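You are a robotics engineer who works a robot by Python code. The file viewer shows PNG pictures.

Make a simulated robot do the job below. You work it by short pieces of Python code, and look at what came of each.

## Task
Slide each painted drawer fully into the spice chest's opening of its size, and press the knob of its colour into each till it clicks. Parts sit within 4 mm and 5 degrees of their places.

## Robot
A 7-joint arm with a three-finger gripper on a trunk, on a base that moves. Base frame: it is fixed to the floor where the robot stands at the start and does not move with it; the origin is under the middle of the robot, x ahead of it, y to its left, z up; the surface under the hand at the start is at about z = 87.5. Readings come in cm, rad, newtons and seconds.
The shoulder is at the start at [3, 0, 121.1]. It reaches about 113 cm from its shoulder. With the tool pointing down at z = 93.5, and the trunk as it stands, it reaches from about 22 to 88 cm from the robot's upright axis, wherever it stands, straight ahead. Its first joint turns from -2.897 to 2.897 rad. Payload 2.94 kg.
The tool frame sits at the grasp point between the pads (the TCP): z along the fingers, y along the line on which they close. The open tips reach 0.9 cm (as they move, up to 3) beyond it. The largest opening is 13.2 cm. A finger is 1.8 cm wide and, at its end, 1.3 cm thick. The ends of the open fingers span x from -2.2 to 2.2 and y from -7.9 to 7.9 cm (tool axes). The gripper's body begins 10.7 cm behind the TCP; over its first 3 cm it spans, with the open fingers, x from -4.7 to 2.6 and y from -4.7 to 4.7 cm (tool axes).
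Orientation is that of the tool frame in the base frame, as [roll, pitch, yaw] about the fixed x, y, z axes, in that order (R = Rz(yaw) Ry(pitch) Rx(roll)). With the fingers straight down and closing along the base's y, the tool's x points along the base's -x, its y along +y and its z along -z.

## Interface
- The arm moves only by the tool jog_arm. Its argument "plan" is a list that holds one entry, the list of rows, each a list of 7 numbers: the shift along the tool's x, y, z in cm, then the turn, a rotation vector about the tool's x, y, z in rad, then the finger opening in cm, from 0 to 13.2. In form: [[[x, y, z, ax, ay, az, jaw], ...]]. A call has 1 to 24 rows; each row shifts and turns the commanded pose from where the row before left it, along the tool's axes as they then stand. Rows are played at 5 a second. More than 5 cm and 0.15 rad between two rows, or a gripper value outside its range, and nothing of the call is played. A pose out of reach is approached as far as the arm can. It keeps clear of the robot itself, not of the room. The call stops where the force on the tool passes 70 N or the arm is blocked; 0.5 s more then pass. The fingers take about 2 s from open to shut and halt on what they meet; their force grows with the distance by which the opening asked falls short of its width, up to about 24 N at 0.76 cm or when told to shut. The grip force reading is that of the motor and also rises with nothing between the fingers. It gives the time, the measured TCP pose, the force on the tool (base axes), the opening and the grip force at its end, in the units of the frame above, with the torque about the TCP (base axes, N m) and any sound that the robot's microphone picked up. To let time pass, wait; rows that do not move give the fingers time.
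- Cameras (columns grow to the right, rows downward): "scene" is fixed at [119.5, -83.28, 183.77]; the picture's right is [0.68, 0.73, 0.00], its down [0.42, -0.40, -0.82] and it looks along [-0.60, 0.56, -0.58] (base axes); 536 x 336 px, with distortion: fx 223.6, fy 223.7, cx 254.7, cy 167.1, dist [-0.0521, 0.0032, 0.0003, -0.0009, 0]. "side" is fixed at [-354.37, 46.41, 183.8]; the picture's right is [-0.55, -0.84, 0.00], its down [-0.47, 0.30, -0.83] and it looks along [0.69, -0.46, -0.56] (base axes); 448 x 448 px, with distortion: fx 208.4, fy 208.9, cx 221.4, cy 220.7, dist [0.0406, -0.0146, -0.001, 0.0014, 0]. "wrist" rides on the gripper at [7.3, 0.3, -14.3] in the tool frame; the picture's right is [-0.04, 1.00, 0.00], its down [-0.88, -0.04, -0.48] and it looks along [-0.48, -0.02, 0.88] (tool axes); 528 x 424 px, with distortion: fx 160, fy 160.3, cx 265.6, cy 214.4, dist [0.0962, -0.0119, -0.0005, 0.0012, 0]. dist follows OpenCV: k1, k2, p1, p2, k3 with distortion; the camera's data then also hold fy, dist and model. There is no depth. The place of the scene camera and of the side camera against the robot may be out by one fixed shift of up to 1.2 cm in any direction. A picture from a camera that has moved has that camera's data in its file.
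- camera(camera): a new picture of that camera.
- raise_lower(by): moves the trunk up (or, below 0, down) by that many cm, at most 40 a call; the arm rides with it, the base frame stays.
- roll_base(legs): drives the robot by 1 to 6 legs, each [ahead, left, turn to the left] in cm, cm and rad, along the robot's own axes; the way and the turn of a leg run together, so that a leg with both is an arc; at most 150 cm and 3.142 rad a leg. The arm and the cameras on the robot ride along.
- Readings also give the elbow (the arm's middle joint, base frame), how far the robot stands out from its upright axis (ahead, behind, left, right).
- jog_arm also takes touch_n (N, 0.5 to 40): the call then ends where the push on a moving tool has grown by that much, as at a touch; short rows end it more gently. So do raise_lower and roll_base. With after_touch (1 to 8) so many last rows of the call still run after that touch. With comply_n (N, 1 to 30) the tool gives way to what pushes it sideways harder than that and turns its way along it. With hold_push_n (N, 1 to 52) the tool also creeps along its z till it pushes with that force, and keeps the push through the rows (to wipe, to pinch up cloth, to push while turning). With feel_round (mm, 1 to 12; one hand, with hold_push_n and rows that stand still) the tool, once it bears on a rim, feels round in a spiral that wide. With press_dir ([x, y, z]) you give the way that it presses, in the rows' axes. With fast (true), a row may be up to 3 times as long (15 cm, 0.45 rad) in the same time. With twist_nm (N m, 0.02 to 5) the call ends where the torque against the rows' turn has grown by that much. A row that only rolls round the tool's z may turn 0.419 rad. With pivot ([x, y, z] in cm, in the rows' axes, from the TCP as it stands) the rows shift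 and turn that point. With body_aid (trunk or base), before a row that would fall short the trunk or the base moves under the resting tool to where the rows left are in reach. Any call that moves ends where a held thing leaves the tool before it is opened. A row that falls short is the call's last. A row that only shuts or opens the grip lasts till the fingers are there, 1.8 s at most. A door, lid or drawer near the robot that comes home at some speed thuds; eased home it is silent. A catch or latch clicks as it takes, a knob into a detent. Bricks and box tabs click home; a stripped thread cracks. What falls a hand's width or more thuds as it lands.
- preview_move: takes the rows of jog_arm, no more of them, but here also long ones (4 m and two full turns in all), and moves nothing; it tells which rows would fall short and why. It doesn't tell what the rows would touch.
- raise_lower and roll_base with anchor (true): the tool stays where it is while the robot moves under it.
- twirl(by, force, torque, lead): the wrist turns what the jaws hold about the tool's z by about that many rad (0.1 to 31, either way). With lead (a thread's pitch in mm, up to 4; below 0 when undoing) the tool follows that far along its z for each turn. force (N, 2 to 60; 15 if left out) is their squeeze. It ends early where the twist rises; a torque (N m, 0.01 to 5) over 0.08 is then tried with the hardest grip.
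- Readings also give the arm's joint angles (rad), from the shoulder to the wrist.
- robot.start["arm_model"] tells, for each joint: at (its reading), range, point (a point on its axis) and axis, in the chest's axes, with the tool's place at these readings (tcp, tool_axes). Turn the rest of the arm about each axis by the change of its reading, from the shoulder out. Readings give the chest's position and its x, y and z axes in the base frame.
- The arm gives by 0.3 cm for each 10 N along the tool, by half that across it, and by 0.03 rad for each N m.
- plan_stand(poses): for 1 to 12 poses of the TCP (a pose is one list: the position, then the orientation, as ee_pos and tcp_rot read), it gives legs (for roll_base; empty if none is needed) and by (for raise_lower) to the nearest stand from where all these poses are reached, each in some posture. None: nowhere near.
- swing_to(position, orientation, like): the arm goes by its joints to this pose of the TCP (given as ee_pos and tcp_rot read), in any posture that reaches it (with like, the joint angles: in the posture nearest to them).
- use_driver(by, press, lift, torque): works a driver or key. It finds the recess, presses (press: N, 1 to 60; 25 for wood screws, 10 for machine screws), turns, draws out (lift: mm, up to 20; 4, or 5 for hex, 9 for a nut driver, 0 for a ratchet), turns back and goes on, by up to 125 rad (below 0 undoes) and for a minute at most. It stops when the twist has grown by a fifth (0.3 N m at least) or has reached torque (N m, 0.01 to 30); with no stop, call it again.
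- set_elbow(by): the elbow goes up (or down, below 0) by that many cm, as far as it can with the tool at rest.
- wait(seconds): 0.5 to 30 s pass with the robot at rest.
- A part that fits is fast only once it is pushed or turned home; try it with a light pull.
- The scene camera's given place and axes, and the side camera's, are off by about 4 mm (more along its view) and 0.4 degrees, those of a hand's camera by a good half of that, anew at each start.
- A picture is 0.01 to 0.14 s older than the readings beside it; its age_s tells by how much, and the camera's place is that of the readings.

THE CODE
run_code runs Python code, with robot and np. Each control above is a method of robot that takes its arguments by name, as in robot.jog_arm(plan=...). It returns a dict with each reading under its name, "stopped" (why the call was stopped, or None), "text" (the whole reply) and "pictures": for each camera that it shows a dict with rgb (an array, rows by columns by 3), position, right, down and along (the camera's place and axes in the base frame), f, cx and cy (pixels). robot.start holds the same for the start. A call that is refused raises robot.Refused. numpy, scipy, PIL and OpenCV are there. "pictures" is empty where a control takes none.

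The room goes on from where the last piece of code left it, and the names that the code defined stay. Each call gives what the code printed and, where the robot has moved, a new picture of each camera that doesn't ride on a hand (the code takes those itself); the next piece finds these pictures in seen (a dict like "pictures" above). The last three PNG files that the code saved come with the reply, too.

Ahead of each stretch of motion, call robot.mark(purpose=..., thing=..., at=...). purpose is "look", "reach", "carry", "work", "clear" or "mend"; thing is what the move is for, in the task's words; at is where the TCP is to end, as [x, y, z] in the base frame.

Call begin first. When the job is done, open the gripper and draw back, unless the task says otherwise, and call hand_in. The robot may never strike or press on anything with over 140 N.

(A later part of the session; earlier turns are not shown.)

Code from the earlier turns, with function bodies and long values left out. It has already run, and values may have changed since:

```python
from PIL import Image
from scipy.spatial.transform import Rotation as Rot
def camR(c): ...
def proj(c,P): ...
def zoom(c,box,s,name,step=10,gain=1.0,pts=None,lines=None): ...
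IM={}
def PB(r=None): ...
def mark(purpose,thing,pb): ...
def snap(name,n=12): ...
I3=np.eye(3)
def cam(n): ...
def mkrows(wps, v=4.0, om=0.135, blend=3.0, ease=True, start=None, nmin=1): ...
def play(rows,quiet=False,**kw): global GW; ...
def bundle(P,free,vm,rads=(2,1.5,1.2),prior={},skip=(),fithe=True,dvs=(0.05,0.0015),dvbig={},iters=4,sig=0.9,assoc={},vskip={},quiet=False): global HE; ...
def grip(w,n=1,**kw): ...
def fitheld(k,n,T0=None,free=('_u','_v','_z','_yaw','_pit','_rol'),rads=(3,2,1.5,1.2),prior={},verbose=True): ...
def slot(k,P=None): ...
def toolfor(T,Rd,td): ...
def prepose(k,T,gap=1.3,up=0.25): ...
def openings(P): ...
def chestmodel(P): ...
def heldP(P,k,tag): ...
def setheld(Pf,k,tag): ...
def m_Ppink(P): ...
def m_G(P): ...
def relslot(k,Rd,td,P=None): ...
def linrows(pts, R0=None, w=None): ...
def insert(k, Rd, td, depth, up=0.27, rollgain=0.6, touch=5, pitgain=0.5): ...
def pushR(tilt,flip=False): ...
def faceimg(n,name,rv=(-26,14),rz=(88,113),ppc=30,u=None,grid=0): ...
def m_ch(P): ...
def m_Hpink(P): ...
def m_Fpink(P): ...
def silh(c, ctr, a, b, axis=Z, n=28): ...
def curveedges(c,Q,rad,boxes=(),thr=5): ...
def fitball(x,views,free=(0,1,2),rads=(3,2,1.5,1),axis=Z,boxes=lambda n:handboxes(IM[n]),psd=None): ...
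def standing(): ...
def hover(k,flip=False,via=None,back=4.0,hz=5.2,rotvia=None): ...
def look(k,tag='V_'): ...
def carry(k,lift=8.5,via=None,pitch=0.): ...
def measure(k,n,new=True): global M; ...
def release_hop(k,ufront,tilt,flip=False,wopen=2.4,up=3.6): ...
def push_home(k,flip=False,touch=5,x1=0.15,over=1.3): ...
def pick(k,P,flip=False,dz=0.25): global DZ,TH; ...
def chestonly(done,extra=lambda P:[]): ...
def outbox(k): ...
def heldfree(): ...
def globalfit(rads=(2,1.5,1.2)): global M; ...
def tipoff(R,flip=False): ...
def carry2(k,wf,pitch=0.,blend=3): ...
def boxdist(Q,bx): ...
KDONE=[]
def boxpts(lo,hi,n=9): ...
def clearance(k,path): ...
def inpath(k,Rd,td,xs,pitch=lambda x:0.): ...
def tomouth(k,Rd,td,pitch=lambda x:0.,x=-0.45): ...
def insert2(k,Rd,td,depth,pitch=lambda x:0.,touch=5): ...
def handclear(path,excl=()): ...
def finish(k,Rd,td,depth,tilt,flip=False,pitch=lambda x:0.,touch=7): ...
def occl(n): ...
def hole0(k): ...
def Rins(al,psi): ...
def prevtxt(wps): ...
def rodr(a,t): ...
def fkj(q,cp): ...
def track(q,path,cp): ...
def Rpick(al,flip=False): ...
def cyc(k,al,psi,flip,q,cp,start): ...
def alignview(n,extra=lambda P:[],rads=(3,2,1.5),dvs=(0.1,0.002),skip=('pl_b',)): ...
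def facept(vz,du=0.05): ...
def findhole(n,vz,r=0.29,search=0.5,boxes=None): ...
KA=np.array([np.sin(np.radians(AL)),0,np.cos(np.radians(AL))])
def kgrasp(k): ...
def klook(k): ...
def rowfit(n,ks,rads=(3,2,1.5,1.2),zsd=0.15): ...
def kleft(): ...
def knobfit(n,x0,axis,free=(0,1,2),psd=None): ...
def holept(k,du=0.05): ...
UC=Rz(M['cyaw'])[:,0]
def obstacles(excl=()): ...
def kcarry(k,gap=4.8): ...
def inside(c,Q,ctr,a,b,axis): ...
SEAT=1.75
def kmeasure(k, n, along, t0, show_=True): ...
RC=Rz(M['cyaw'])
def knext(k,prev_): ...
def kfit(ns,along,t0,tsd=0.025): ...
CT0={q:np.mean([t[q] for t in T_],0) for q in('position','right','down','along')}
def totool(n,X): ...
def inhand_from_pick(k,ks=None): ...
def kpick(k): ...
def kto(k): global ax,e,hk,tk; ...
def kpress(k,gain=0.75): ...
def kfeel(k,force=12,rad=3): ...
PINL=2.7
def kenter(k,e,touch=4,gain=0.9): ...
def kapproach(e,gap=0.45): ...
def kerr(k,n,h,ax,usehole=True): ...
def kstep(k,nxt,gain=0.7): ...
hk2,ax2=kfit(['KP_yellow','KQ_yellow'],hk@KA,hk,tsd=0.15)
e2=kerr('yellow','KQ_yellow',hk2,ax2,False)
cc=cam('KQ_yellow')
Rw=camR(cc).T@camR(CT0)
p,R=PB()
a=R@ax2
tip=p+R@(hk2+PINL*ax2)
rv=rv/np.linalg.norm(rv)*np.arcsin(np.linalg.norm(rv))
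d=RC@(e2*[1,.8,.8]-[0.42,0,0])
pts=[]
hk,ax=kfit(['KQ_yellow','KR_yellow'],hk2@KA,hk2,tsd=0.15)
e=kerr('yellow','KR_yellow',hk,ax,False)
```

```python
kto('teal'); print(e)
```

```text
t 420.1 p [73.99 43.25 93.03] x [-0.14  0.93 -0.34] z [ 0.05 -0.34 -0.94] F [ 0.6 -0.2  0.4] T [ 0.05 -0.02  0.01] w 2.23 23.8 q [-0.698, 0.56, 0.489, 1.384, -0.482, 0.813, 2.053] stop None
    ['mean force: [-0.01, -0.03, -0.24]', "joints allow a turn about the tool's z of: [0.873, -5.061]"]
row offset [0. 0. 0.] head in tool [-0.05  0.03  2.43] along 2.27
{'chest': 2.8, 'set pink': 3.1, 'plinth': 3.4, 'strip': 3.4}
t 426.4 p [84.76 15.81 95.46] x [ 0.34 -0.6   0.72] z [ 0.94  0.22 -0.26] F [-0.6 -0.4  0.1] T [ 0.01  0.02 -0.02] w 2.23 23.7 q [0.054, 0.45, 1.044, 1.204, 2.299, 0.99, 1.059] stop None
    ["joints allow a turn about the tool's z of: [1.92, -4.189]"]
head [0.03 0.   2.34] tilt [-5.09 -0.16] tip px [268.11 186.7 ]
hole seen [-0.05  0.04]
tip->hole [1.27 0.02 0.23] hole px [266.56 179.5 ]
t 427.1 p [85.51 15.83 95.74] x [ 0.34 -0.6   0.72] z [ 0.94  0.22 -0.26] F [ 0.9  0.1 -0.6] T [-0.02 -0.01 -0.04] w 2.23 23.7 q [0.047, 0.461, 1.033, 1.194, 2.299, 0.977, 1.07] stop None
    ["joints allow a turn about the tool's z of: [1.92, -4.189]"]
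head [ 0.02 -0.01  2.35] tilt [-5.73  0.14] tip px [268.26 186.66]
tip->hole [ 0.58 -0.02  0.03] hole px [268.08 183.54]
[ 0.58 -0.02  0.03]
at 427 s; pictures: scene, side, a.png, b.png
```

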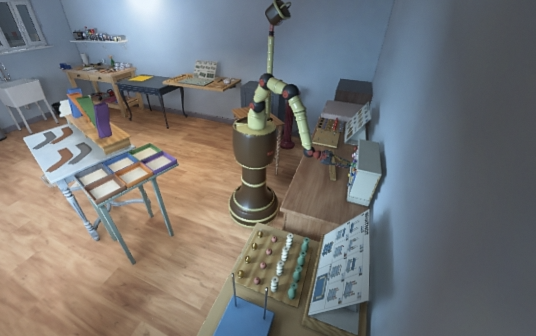

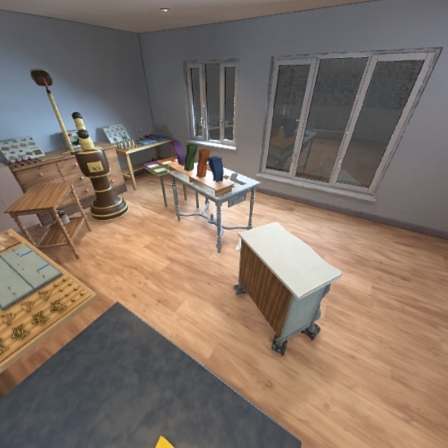

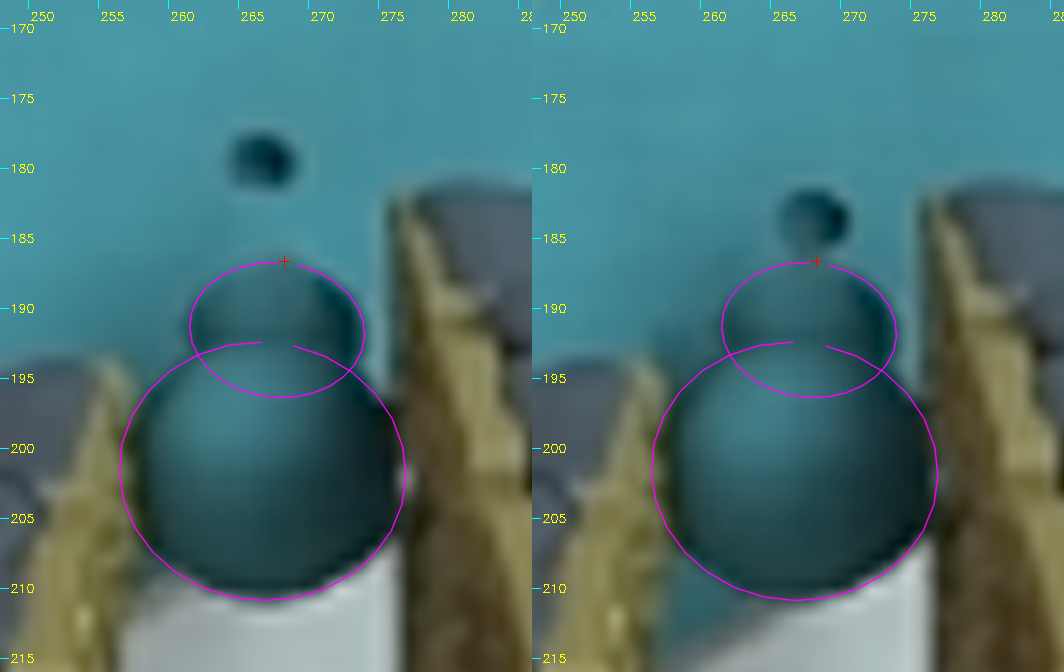

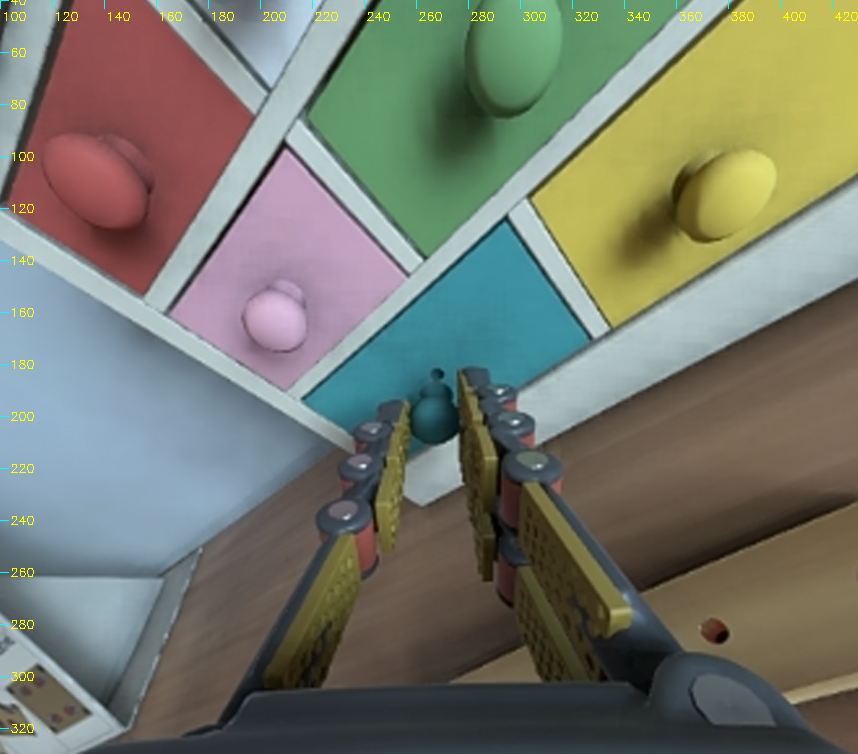

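```python
hk2,ax2=kfit(['KP_teal','KQ_teal'],hk@KA,hk,tsd=0.15); e2=kerr('teal','KQ_teal',hk2,ax2,False)
p,R=PB(); a=R@ax2; tip=p+R@(hk2+PINL*ax2)
rv=np.cross(a,UC); rv=rv/np.linalg.norm(rv)*np.arcsin(np.linalg.norm(rv)); print(np.degrees(rv))
Rs=Rot.from_rotvec(rv*0.85).as_matrix()@R; q=tip-Rs@(hk2+PINL*ax2)
print(handclear([(q+x*UC,Rs,3.6) for x in (-2,0,1.55)],['knob teal']))
ims=[zoom(IM[n],(252,174,284,214),16,None,gain=2.0,step=2) for n in ['KP_teal','KQ_teal']]
Image.fromarray(np.hstack(ims)).save('b.png')
```

```text
head [ 0.02 -0.01  2.34] tilt [-5.92  0.28] tip px [268.31 186.63]
tip->hole [ 0.58 -0.01  0.03] hole px [268.08 183.54]
[-0.01 -3.31  4.39]
{'chest': 0.1, 'plinth': 0.9, 'set pink': 1.7, 'strip': 2.7}
at 427 s; pictures: a.png, b.png
```

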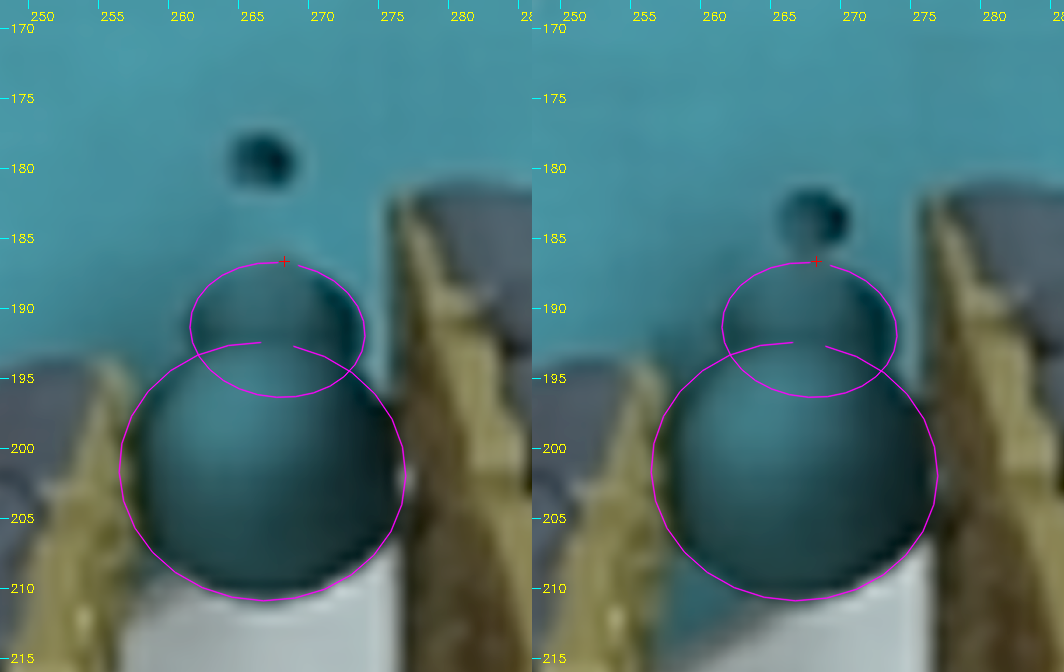

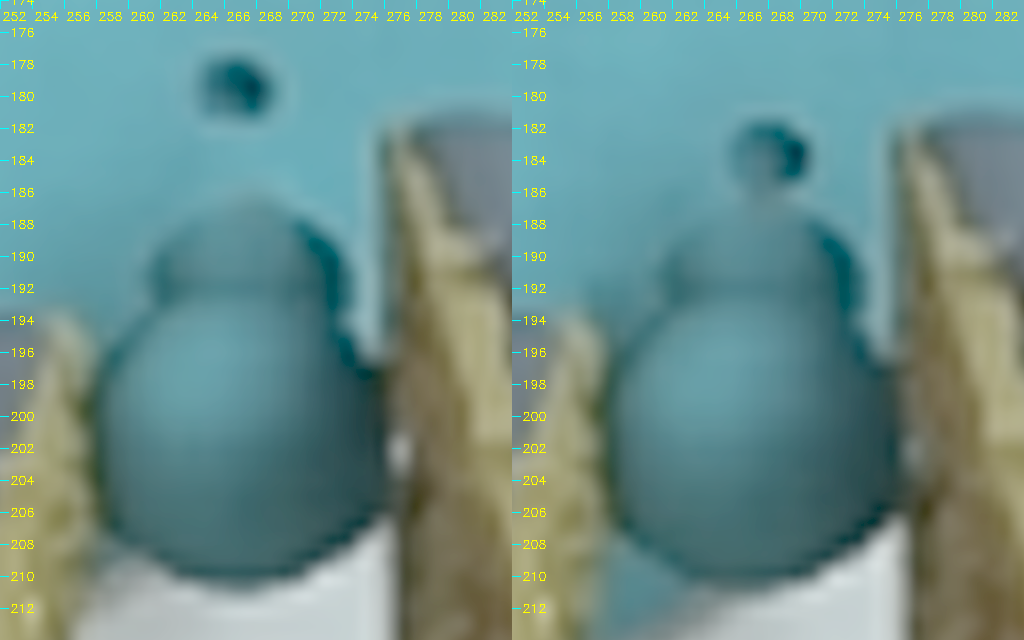

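```python
ax2=Rot.from_rotvec(np.radians([-4.2,0.2,0])).as_matrix()@KA; e2=kerr('teal','KQ_teal',hk2,ax2,False)
p,R=PB(); a=R@ax2; tip=p+R@(hk2+PINL*ax2)
rv=np.cross(a,UC); rv=rv/np.linalg.norm(rv)*np.arcsin(np.linalg.norm(rv))*0.85; print(np.degrees(rv))
d=RC@(e2*[1,.8,.8]-[0.45,0,0]); pts=[]
for s in (0.3,0.7,1.0):
    Rs=Rot.from_rotvec(rv*s).as_matrix()@R; pts.append((tip+s*d-Rs@(hk2+PINL*ax2),Rs))
mark('carry','teal knob',pts[-1][0]); play(linrows(pts))
snap('KR_teal'); hk,ax=hk2,ax2; e=kerr('teal','KR_teal',hk,ax,False)
ims=[zoom(IM[n],(252,174,284,214),16,None,gain=1.6,step=2,pts=[proj(CT0,hk+PINL*ax)]) for n in ['KQ_teal','KR_teal']]
Image.fromarray(np.hstack(ims)).save('b.png')
```

```text
tip->hole [ 0.58 -0.07 -0.02] hole px [268.08 183.54]
[-0.01 -2.02  2.61]
t 428.2 p [85.6  15.61 95.59] x [ 0.34 -0.59  0.73] z [ 0.94  0.26 -0.23] F [ 0.2 -0.6 -0.1] T [-0.   -0.01 -0.06] w 2.23 23.4 q [0.066, 0.501, 1.023, 1.159, 2.246, 1.028, 1.077] stop None
    ["joints allow a turn about the tool's z of: [1.92, -4.363]"]
tip->hole [ 0.32  0.05 -0.06] hole px [267.84 185.53]
at 428 s; pictures: scene, side, b.png
```

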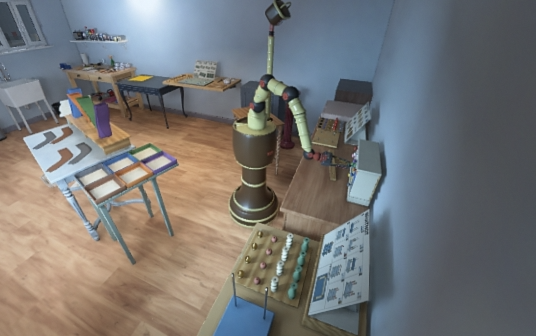

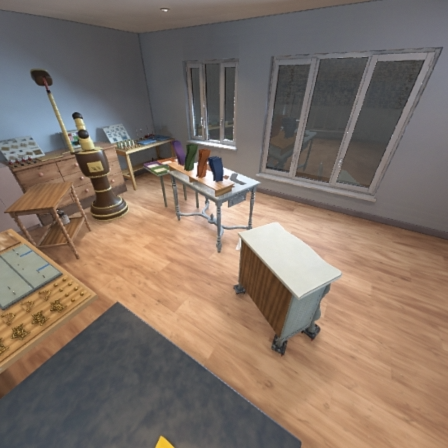

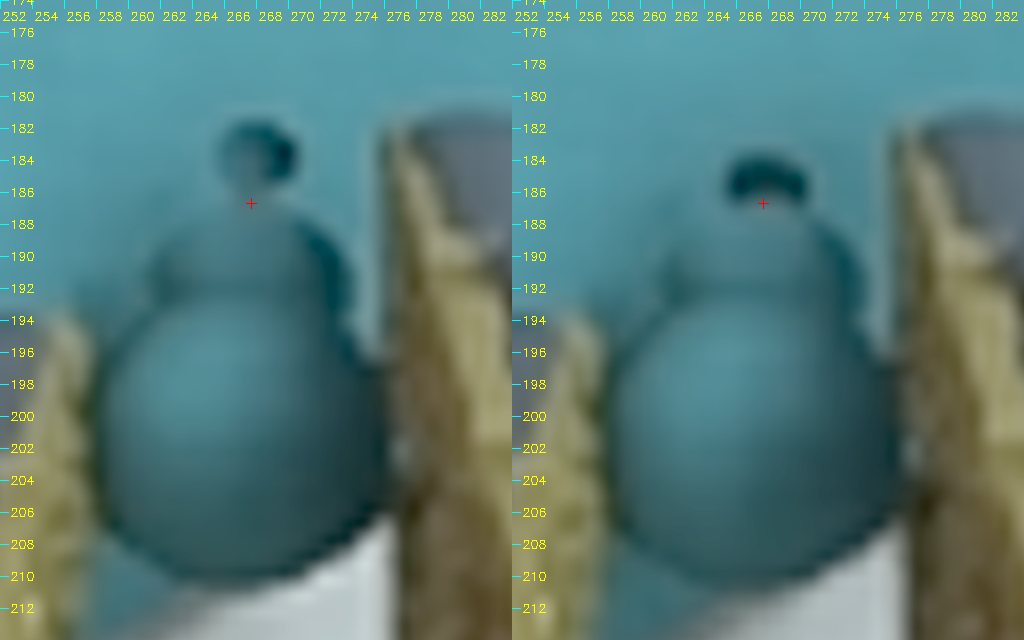

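```python
kstep('teal',None,gain=0.5); print(KDONE)
```

```text
t 431.6 p [86.86 15.57 95.6 ] x [ 0.34 -0.58  0.73] z [ 0.94  0.26 -0.23] F [-2.8  0.8 -1.2] T [-0.   -0.01  0.09] w 2.23 23.8 q [0.056, 0.529, 1.004, 1.131, 2.244, 1.014, 1.091] stop stopped in row 13: the force on the tool changed by as much as was asked; the commanded pose now lies on the row's line, as far along as the tool got
    ["joints allow a turn about the tool's z of: [1.92, -4.363]", 'heard: snap', "stopped in row 13: the force on the tool changed by as much as was asked; the commanded pose now lies on the row's line, as far along as the tool got"]
pin depth 0.94
['green', 'white', 'purple', 'blue', 'orange', 'red', 'pink', 'grey', 'yellow', 'teal']
at 432 s; pictures: scene, side
```

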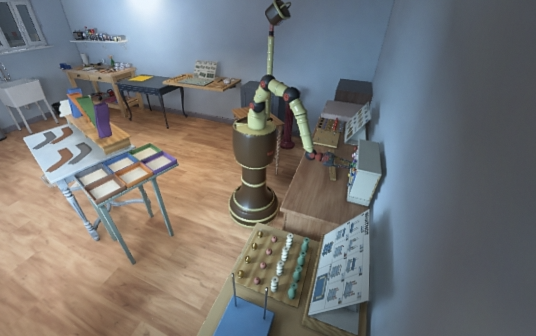

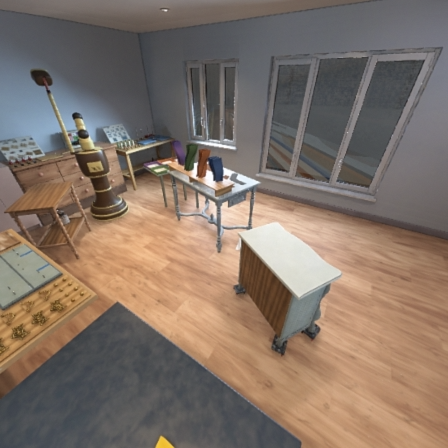

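```python
p,R=PB()
zf=np.array([0.96,0.0,-0.28]); zf/=np.linalg.norm(zf); xf=np.array([0.28,-0.35,0.96]); xf-=zf*(xf@zf); xf/=np.linalg.norm(xf); RF=np.c_[xf,np.cross(zf,xf),zf]
pf=np.array([76,7,102.])
r1,_=mkrows([(p-1.6*UC,R,3.6)],v=1.0,ease=False)
r2,path=mkrows([(p-5.5*UC+[0,0,0.8],R,3.8),(pf,RF,11.0)],start=(p-1.6*UC,R),blend=3,v=3)
hc=handclear(path[1:],[]); print(hc)
pv=robot.preview_move(plan=[r1+r2]); print(pv['text'])
assert min(hc.values())>0.8 and 'short' not in pv['text'].replace('no row','').lower() or print('check')
```

```text
{'strip': 3.5, 'set teal': 3.6, 'set pink': 3.8, 'table': 4.7}
every row is in reach
at 432 s; pictures: scene, side
```

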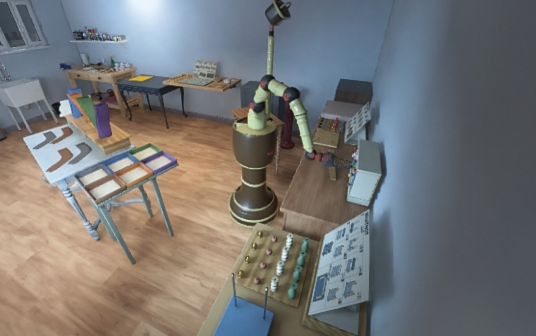

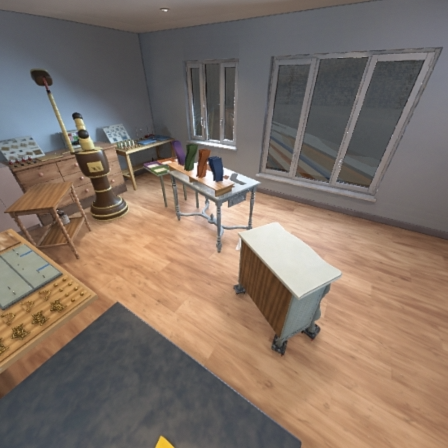

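```python
mark('clear','teal knob',pf); grip(3.6,quiet=True)
p,R=PB()
r1,_=mkrows([(p-1.6*UC,R,3.6)],v=1.0,ease=False)
r2,path=mkrows([(p-5.5*UC+[0,0,0.8],R,3.8),(pf,RF,11.0)],start=(p-1.6*UC,R),blend=3,v=3)
play(r1+r2); c=snap('FINAL')
zoom(c,(110,10,420,260),3.4,'a.png',step=20,gain=1.1)
faceimg('FINAL','b.png',rv=(-26,14),rz=(88,114),ppc=26)
```

```text
t 434.8 p [ 76.01   6.86 101.79] x [ 0.26 -0.34  0.9 ] z [ 0.96 -0.   -0.28] F [-0.4 -0.5  1. ] T [-0.01  0.   -0.01] w 11.0 0.1 q [0.199, 0.154, 1.134, 1.405, 2.379, 0.942, 0.656] stop None
    ["joints allow a turn about the tool's z of: [2.443, -3.84]"]
at 435 s; pictures: scene, side, a.png, b.png
```

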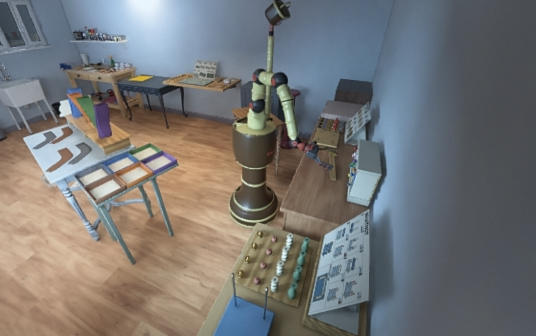

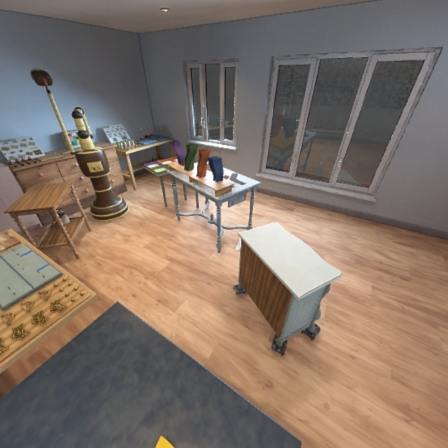

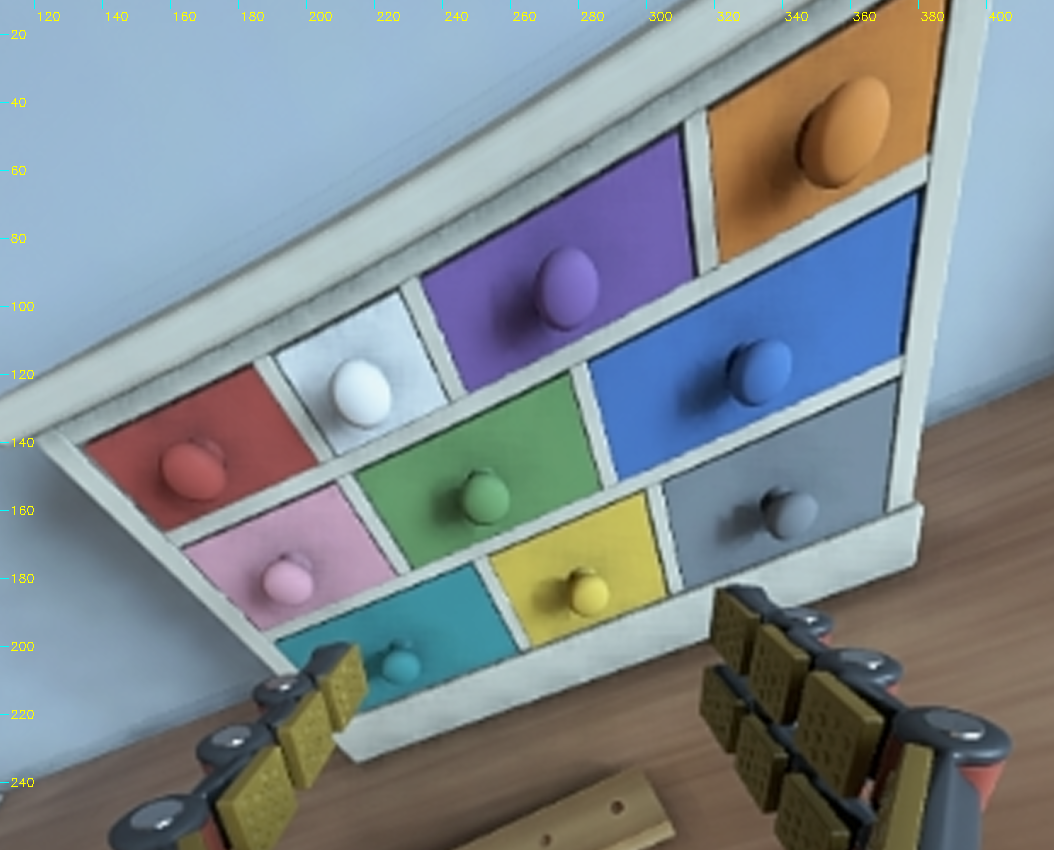

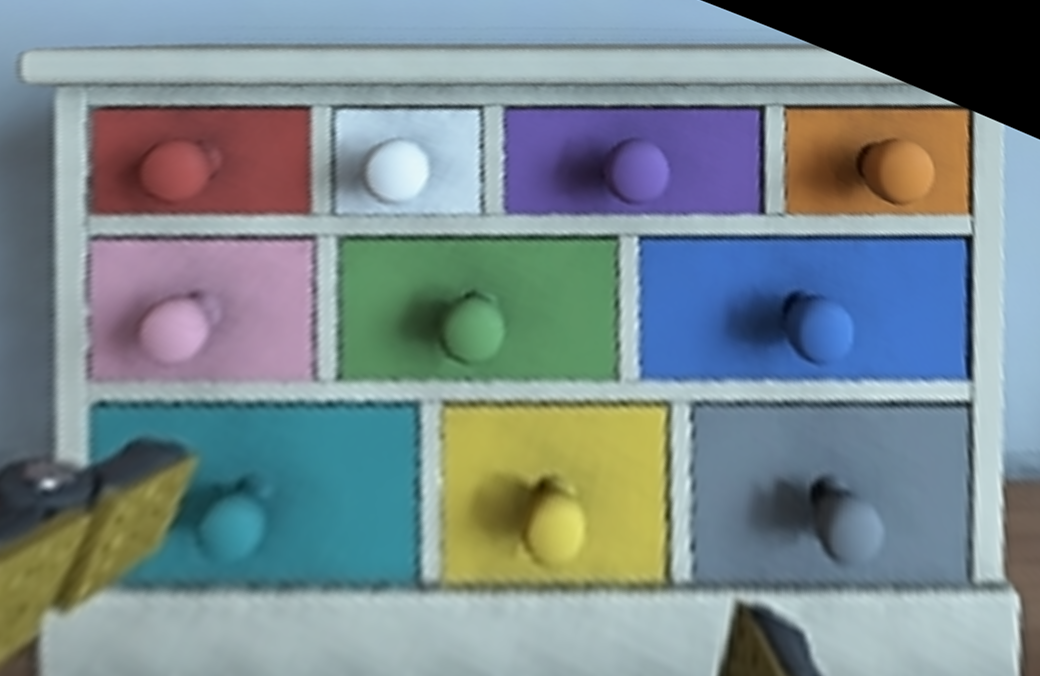

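```python
def al(n):
    c=IM[n]; alignview(n,lambda P:[(I3,holept(q),[-2.8,-1.3,-1.3],[0,1.3,1.3]) for q in KDONE])
al('FINAL')
views=['FINAL','KR_teal','KR_yellow']
for k in KDONE:
    x0=np.r_[holept(k)-SEAT*UC,1.17,0.9]; vs=['FINAL']
    for n in ['KR_teal','KR_yellow']:
        if k=='teal' or (k=='yellow' and n=='KR_yellow'): continue
        q=proj(cam(n),x0[:3]); q=np.ravel(q)
        if 15<q[0]<510 and 15<q[1]<290: vs.append(n)
    x,er,m=fitball(x0,vs,axis=UC,rads=(2.5,1.8,1.2),psd=[.5,.5,.5,1,1])
    print(k,vs,'head offset from seated place (u,v,z)',np.round(x[:3]-x0[:3],2),round(er,2),m)
cc=cam('FINAL')
zoom(IM['FINAL'],(120,0,410,240),4,'a.png',step=20,gain=1.1,lines=[proj(cc,silh(cc,holept(q)-SEAT*UC,1.17,.9,UC)) for q in KDONE])
Image.fromarray(IM['KT_teal']['rgb'].astype(np.uint8)).resize((1320,1060),Image.BICUBIC).save('b.png')
ims=[zoom(robot.start['pictures']['scene'],(270,90,400,240),4,None,step=20),zoom(seen['scene'],(270,90,400,240),4,None,step=20)]
Image.fromarray(np.hstack(ims)).save('c.png')
```

```text
green ['FINAL', 'KR_teal', 'KR_yellow'] head offset from seated place (u,v,z) [-0.    0.01 -0.03] 0.26 80
white ['FINAL', 'KR_yellow'] head offset from seated place (u,v,z) [0.14 0.15 0.03] 0.35 56
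purple ['FINAL', 'KR_yellow'] head offset from seated place (u,v,z) [0.06 0.11 0.01] 0.22 51
blue ['FINAL', 'KR_yellow'] head offset from seated place (u,v,z) [-0.09  0.09  0.04] 0.14 52
orange ['FINAL'] head offset from seated place (u,v,z) [-0.36  0.31  0.05] 0.22 27
red ['FINAL', 'KR_teal', 'KR_yellow'] head offset from seated place (u,v,z) [-0.05 -0.   -0.01] 0.31 82
pink ['FINAL', 'KR_teal', 'KR_yellow'] head offset from seated place (u,v,z) [-0.08  0.04  0.03] 0.32 84
grey ['FINAL', 'KR_yellow'] head offset from seated place (u,v,z) [-0.17  0.19  0.08] 0.19 53
yellow ['FINAL', 'KR_teal'] head offset from seated place (u,v,z) [-0.26  0.14  0.1 ] 0.31 52
teal ['FINAL'] head offset from seated place (u,v,z) [ 0.63  0.42 -0.67] 0.21 26
at 435 s; pictures: a.png, b.png, c.png
```

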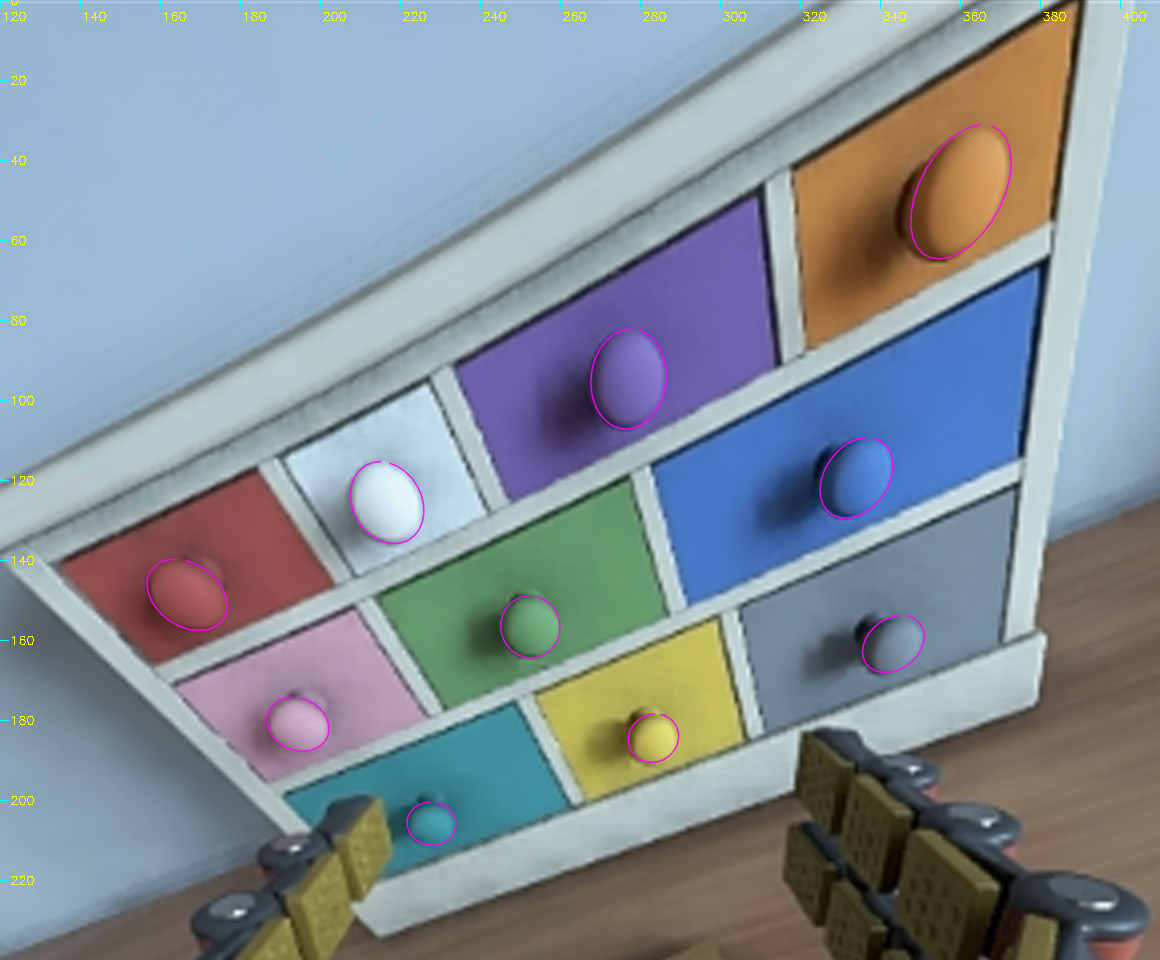

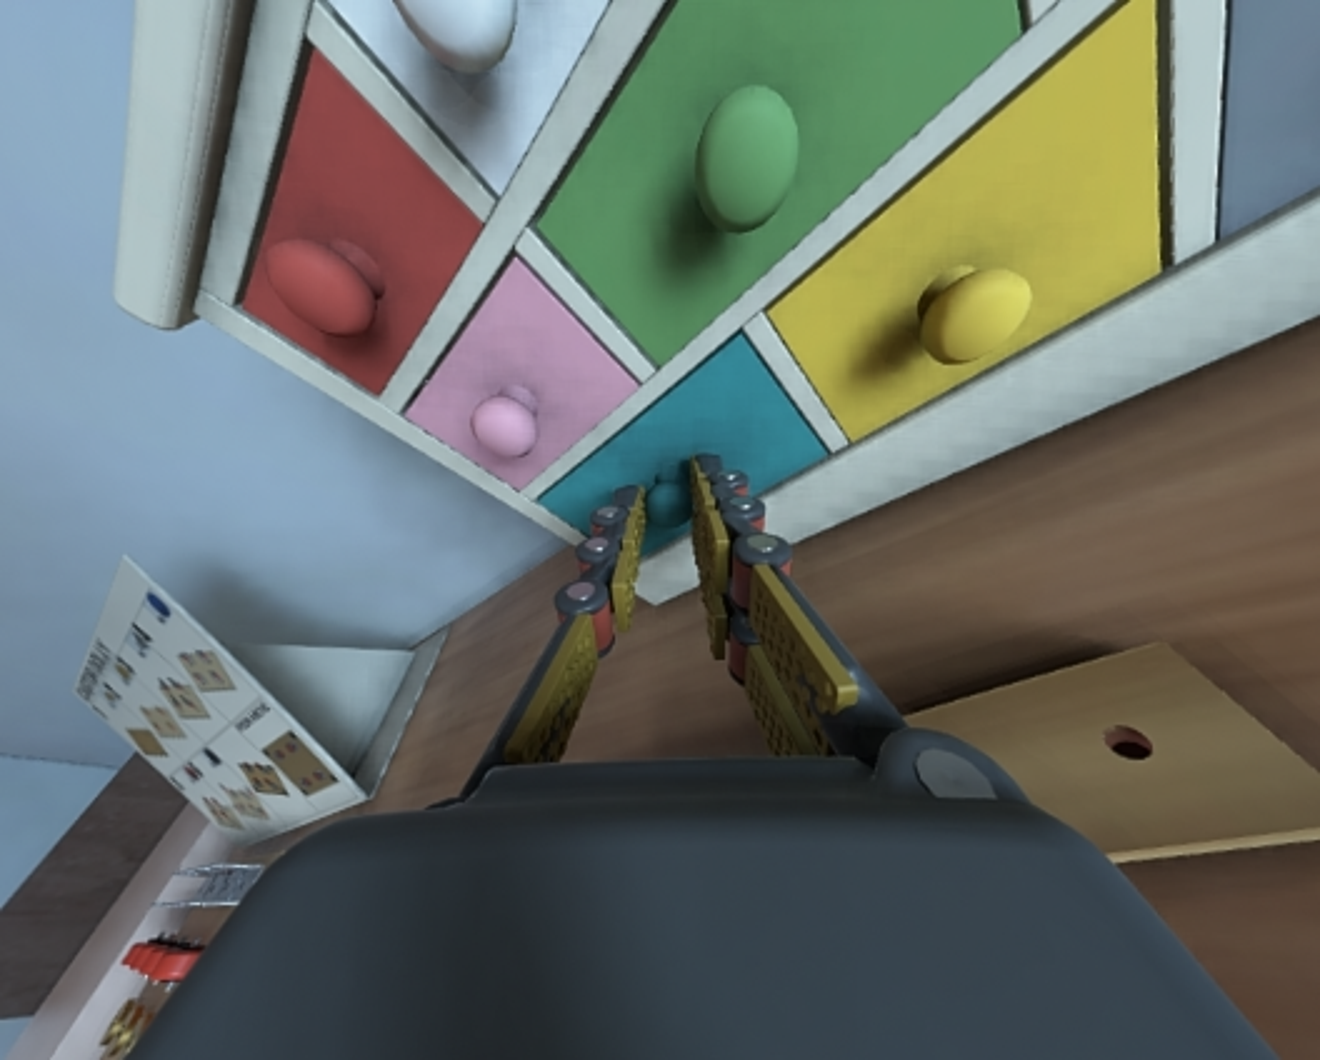

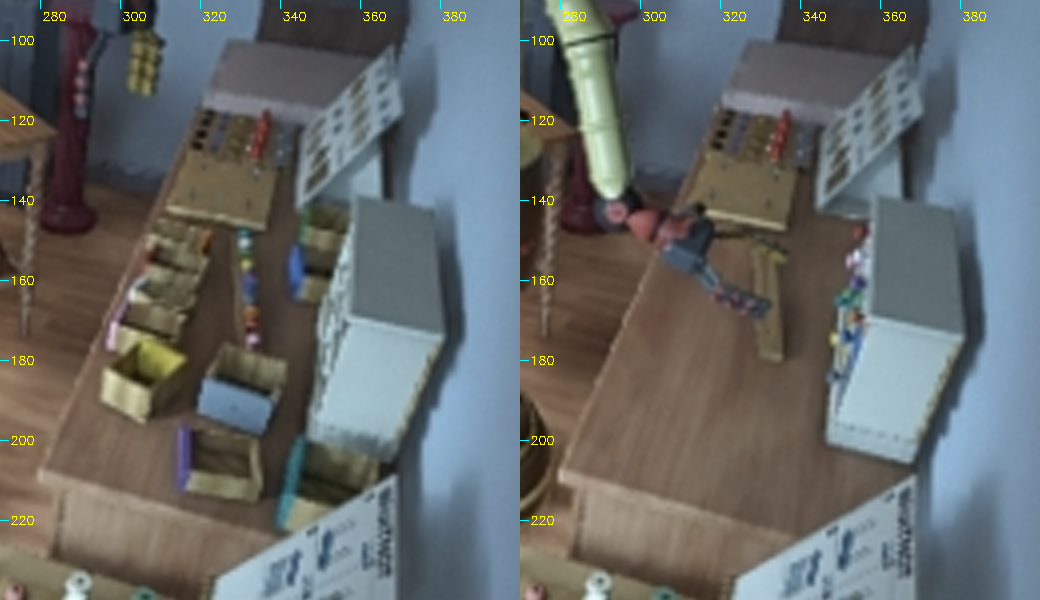

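Request:
hand_in()

```text
Handed in.
```

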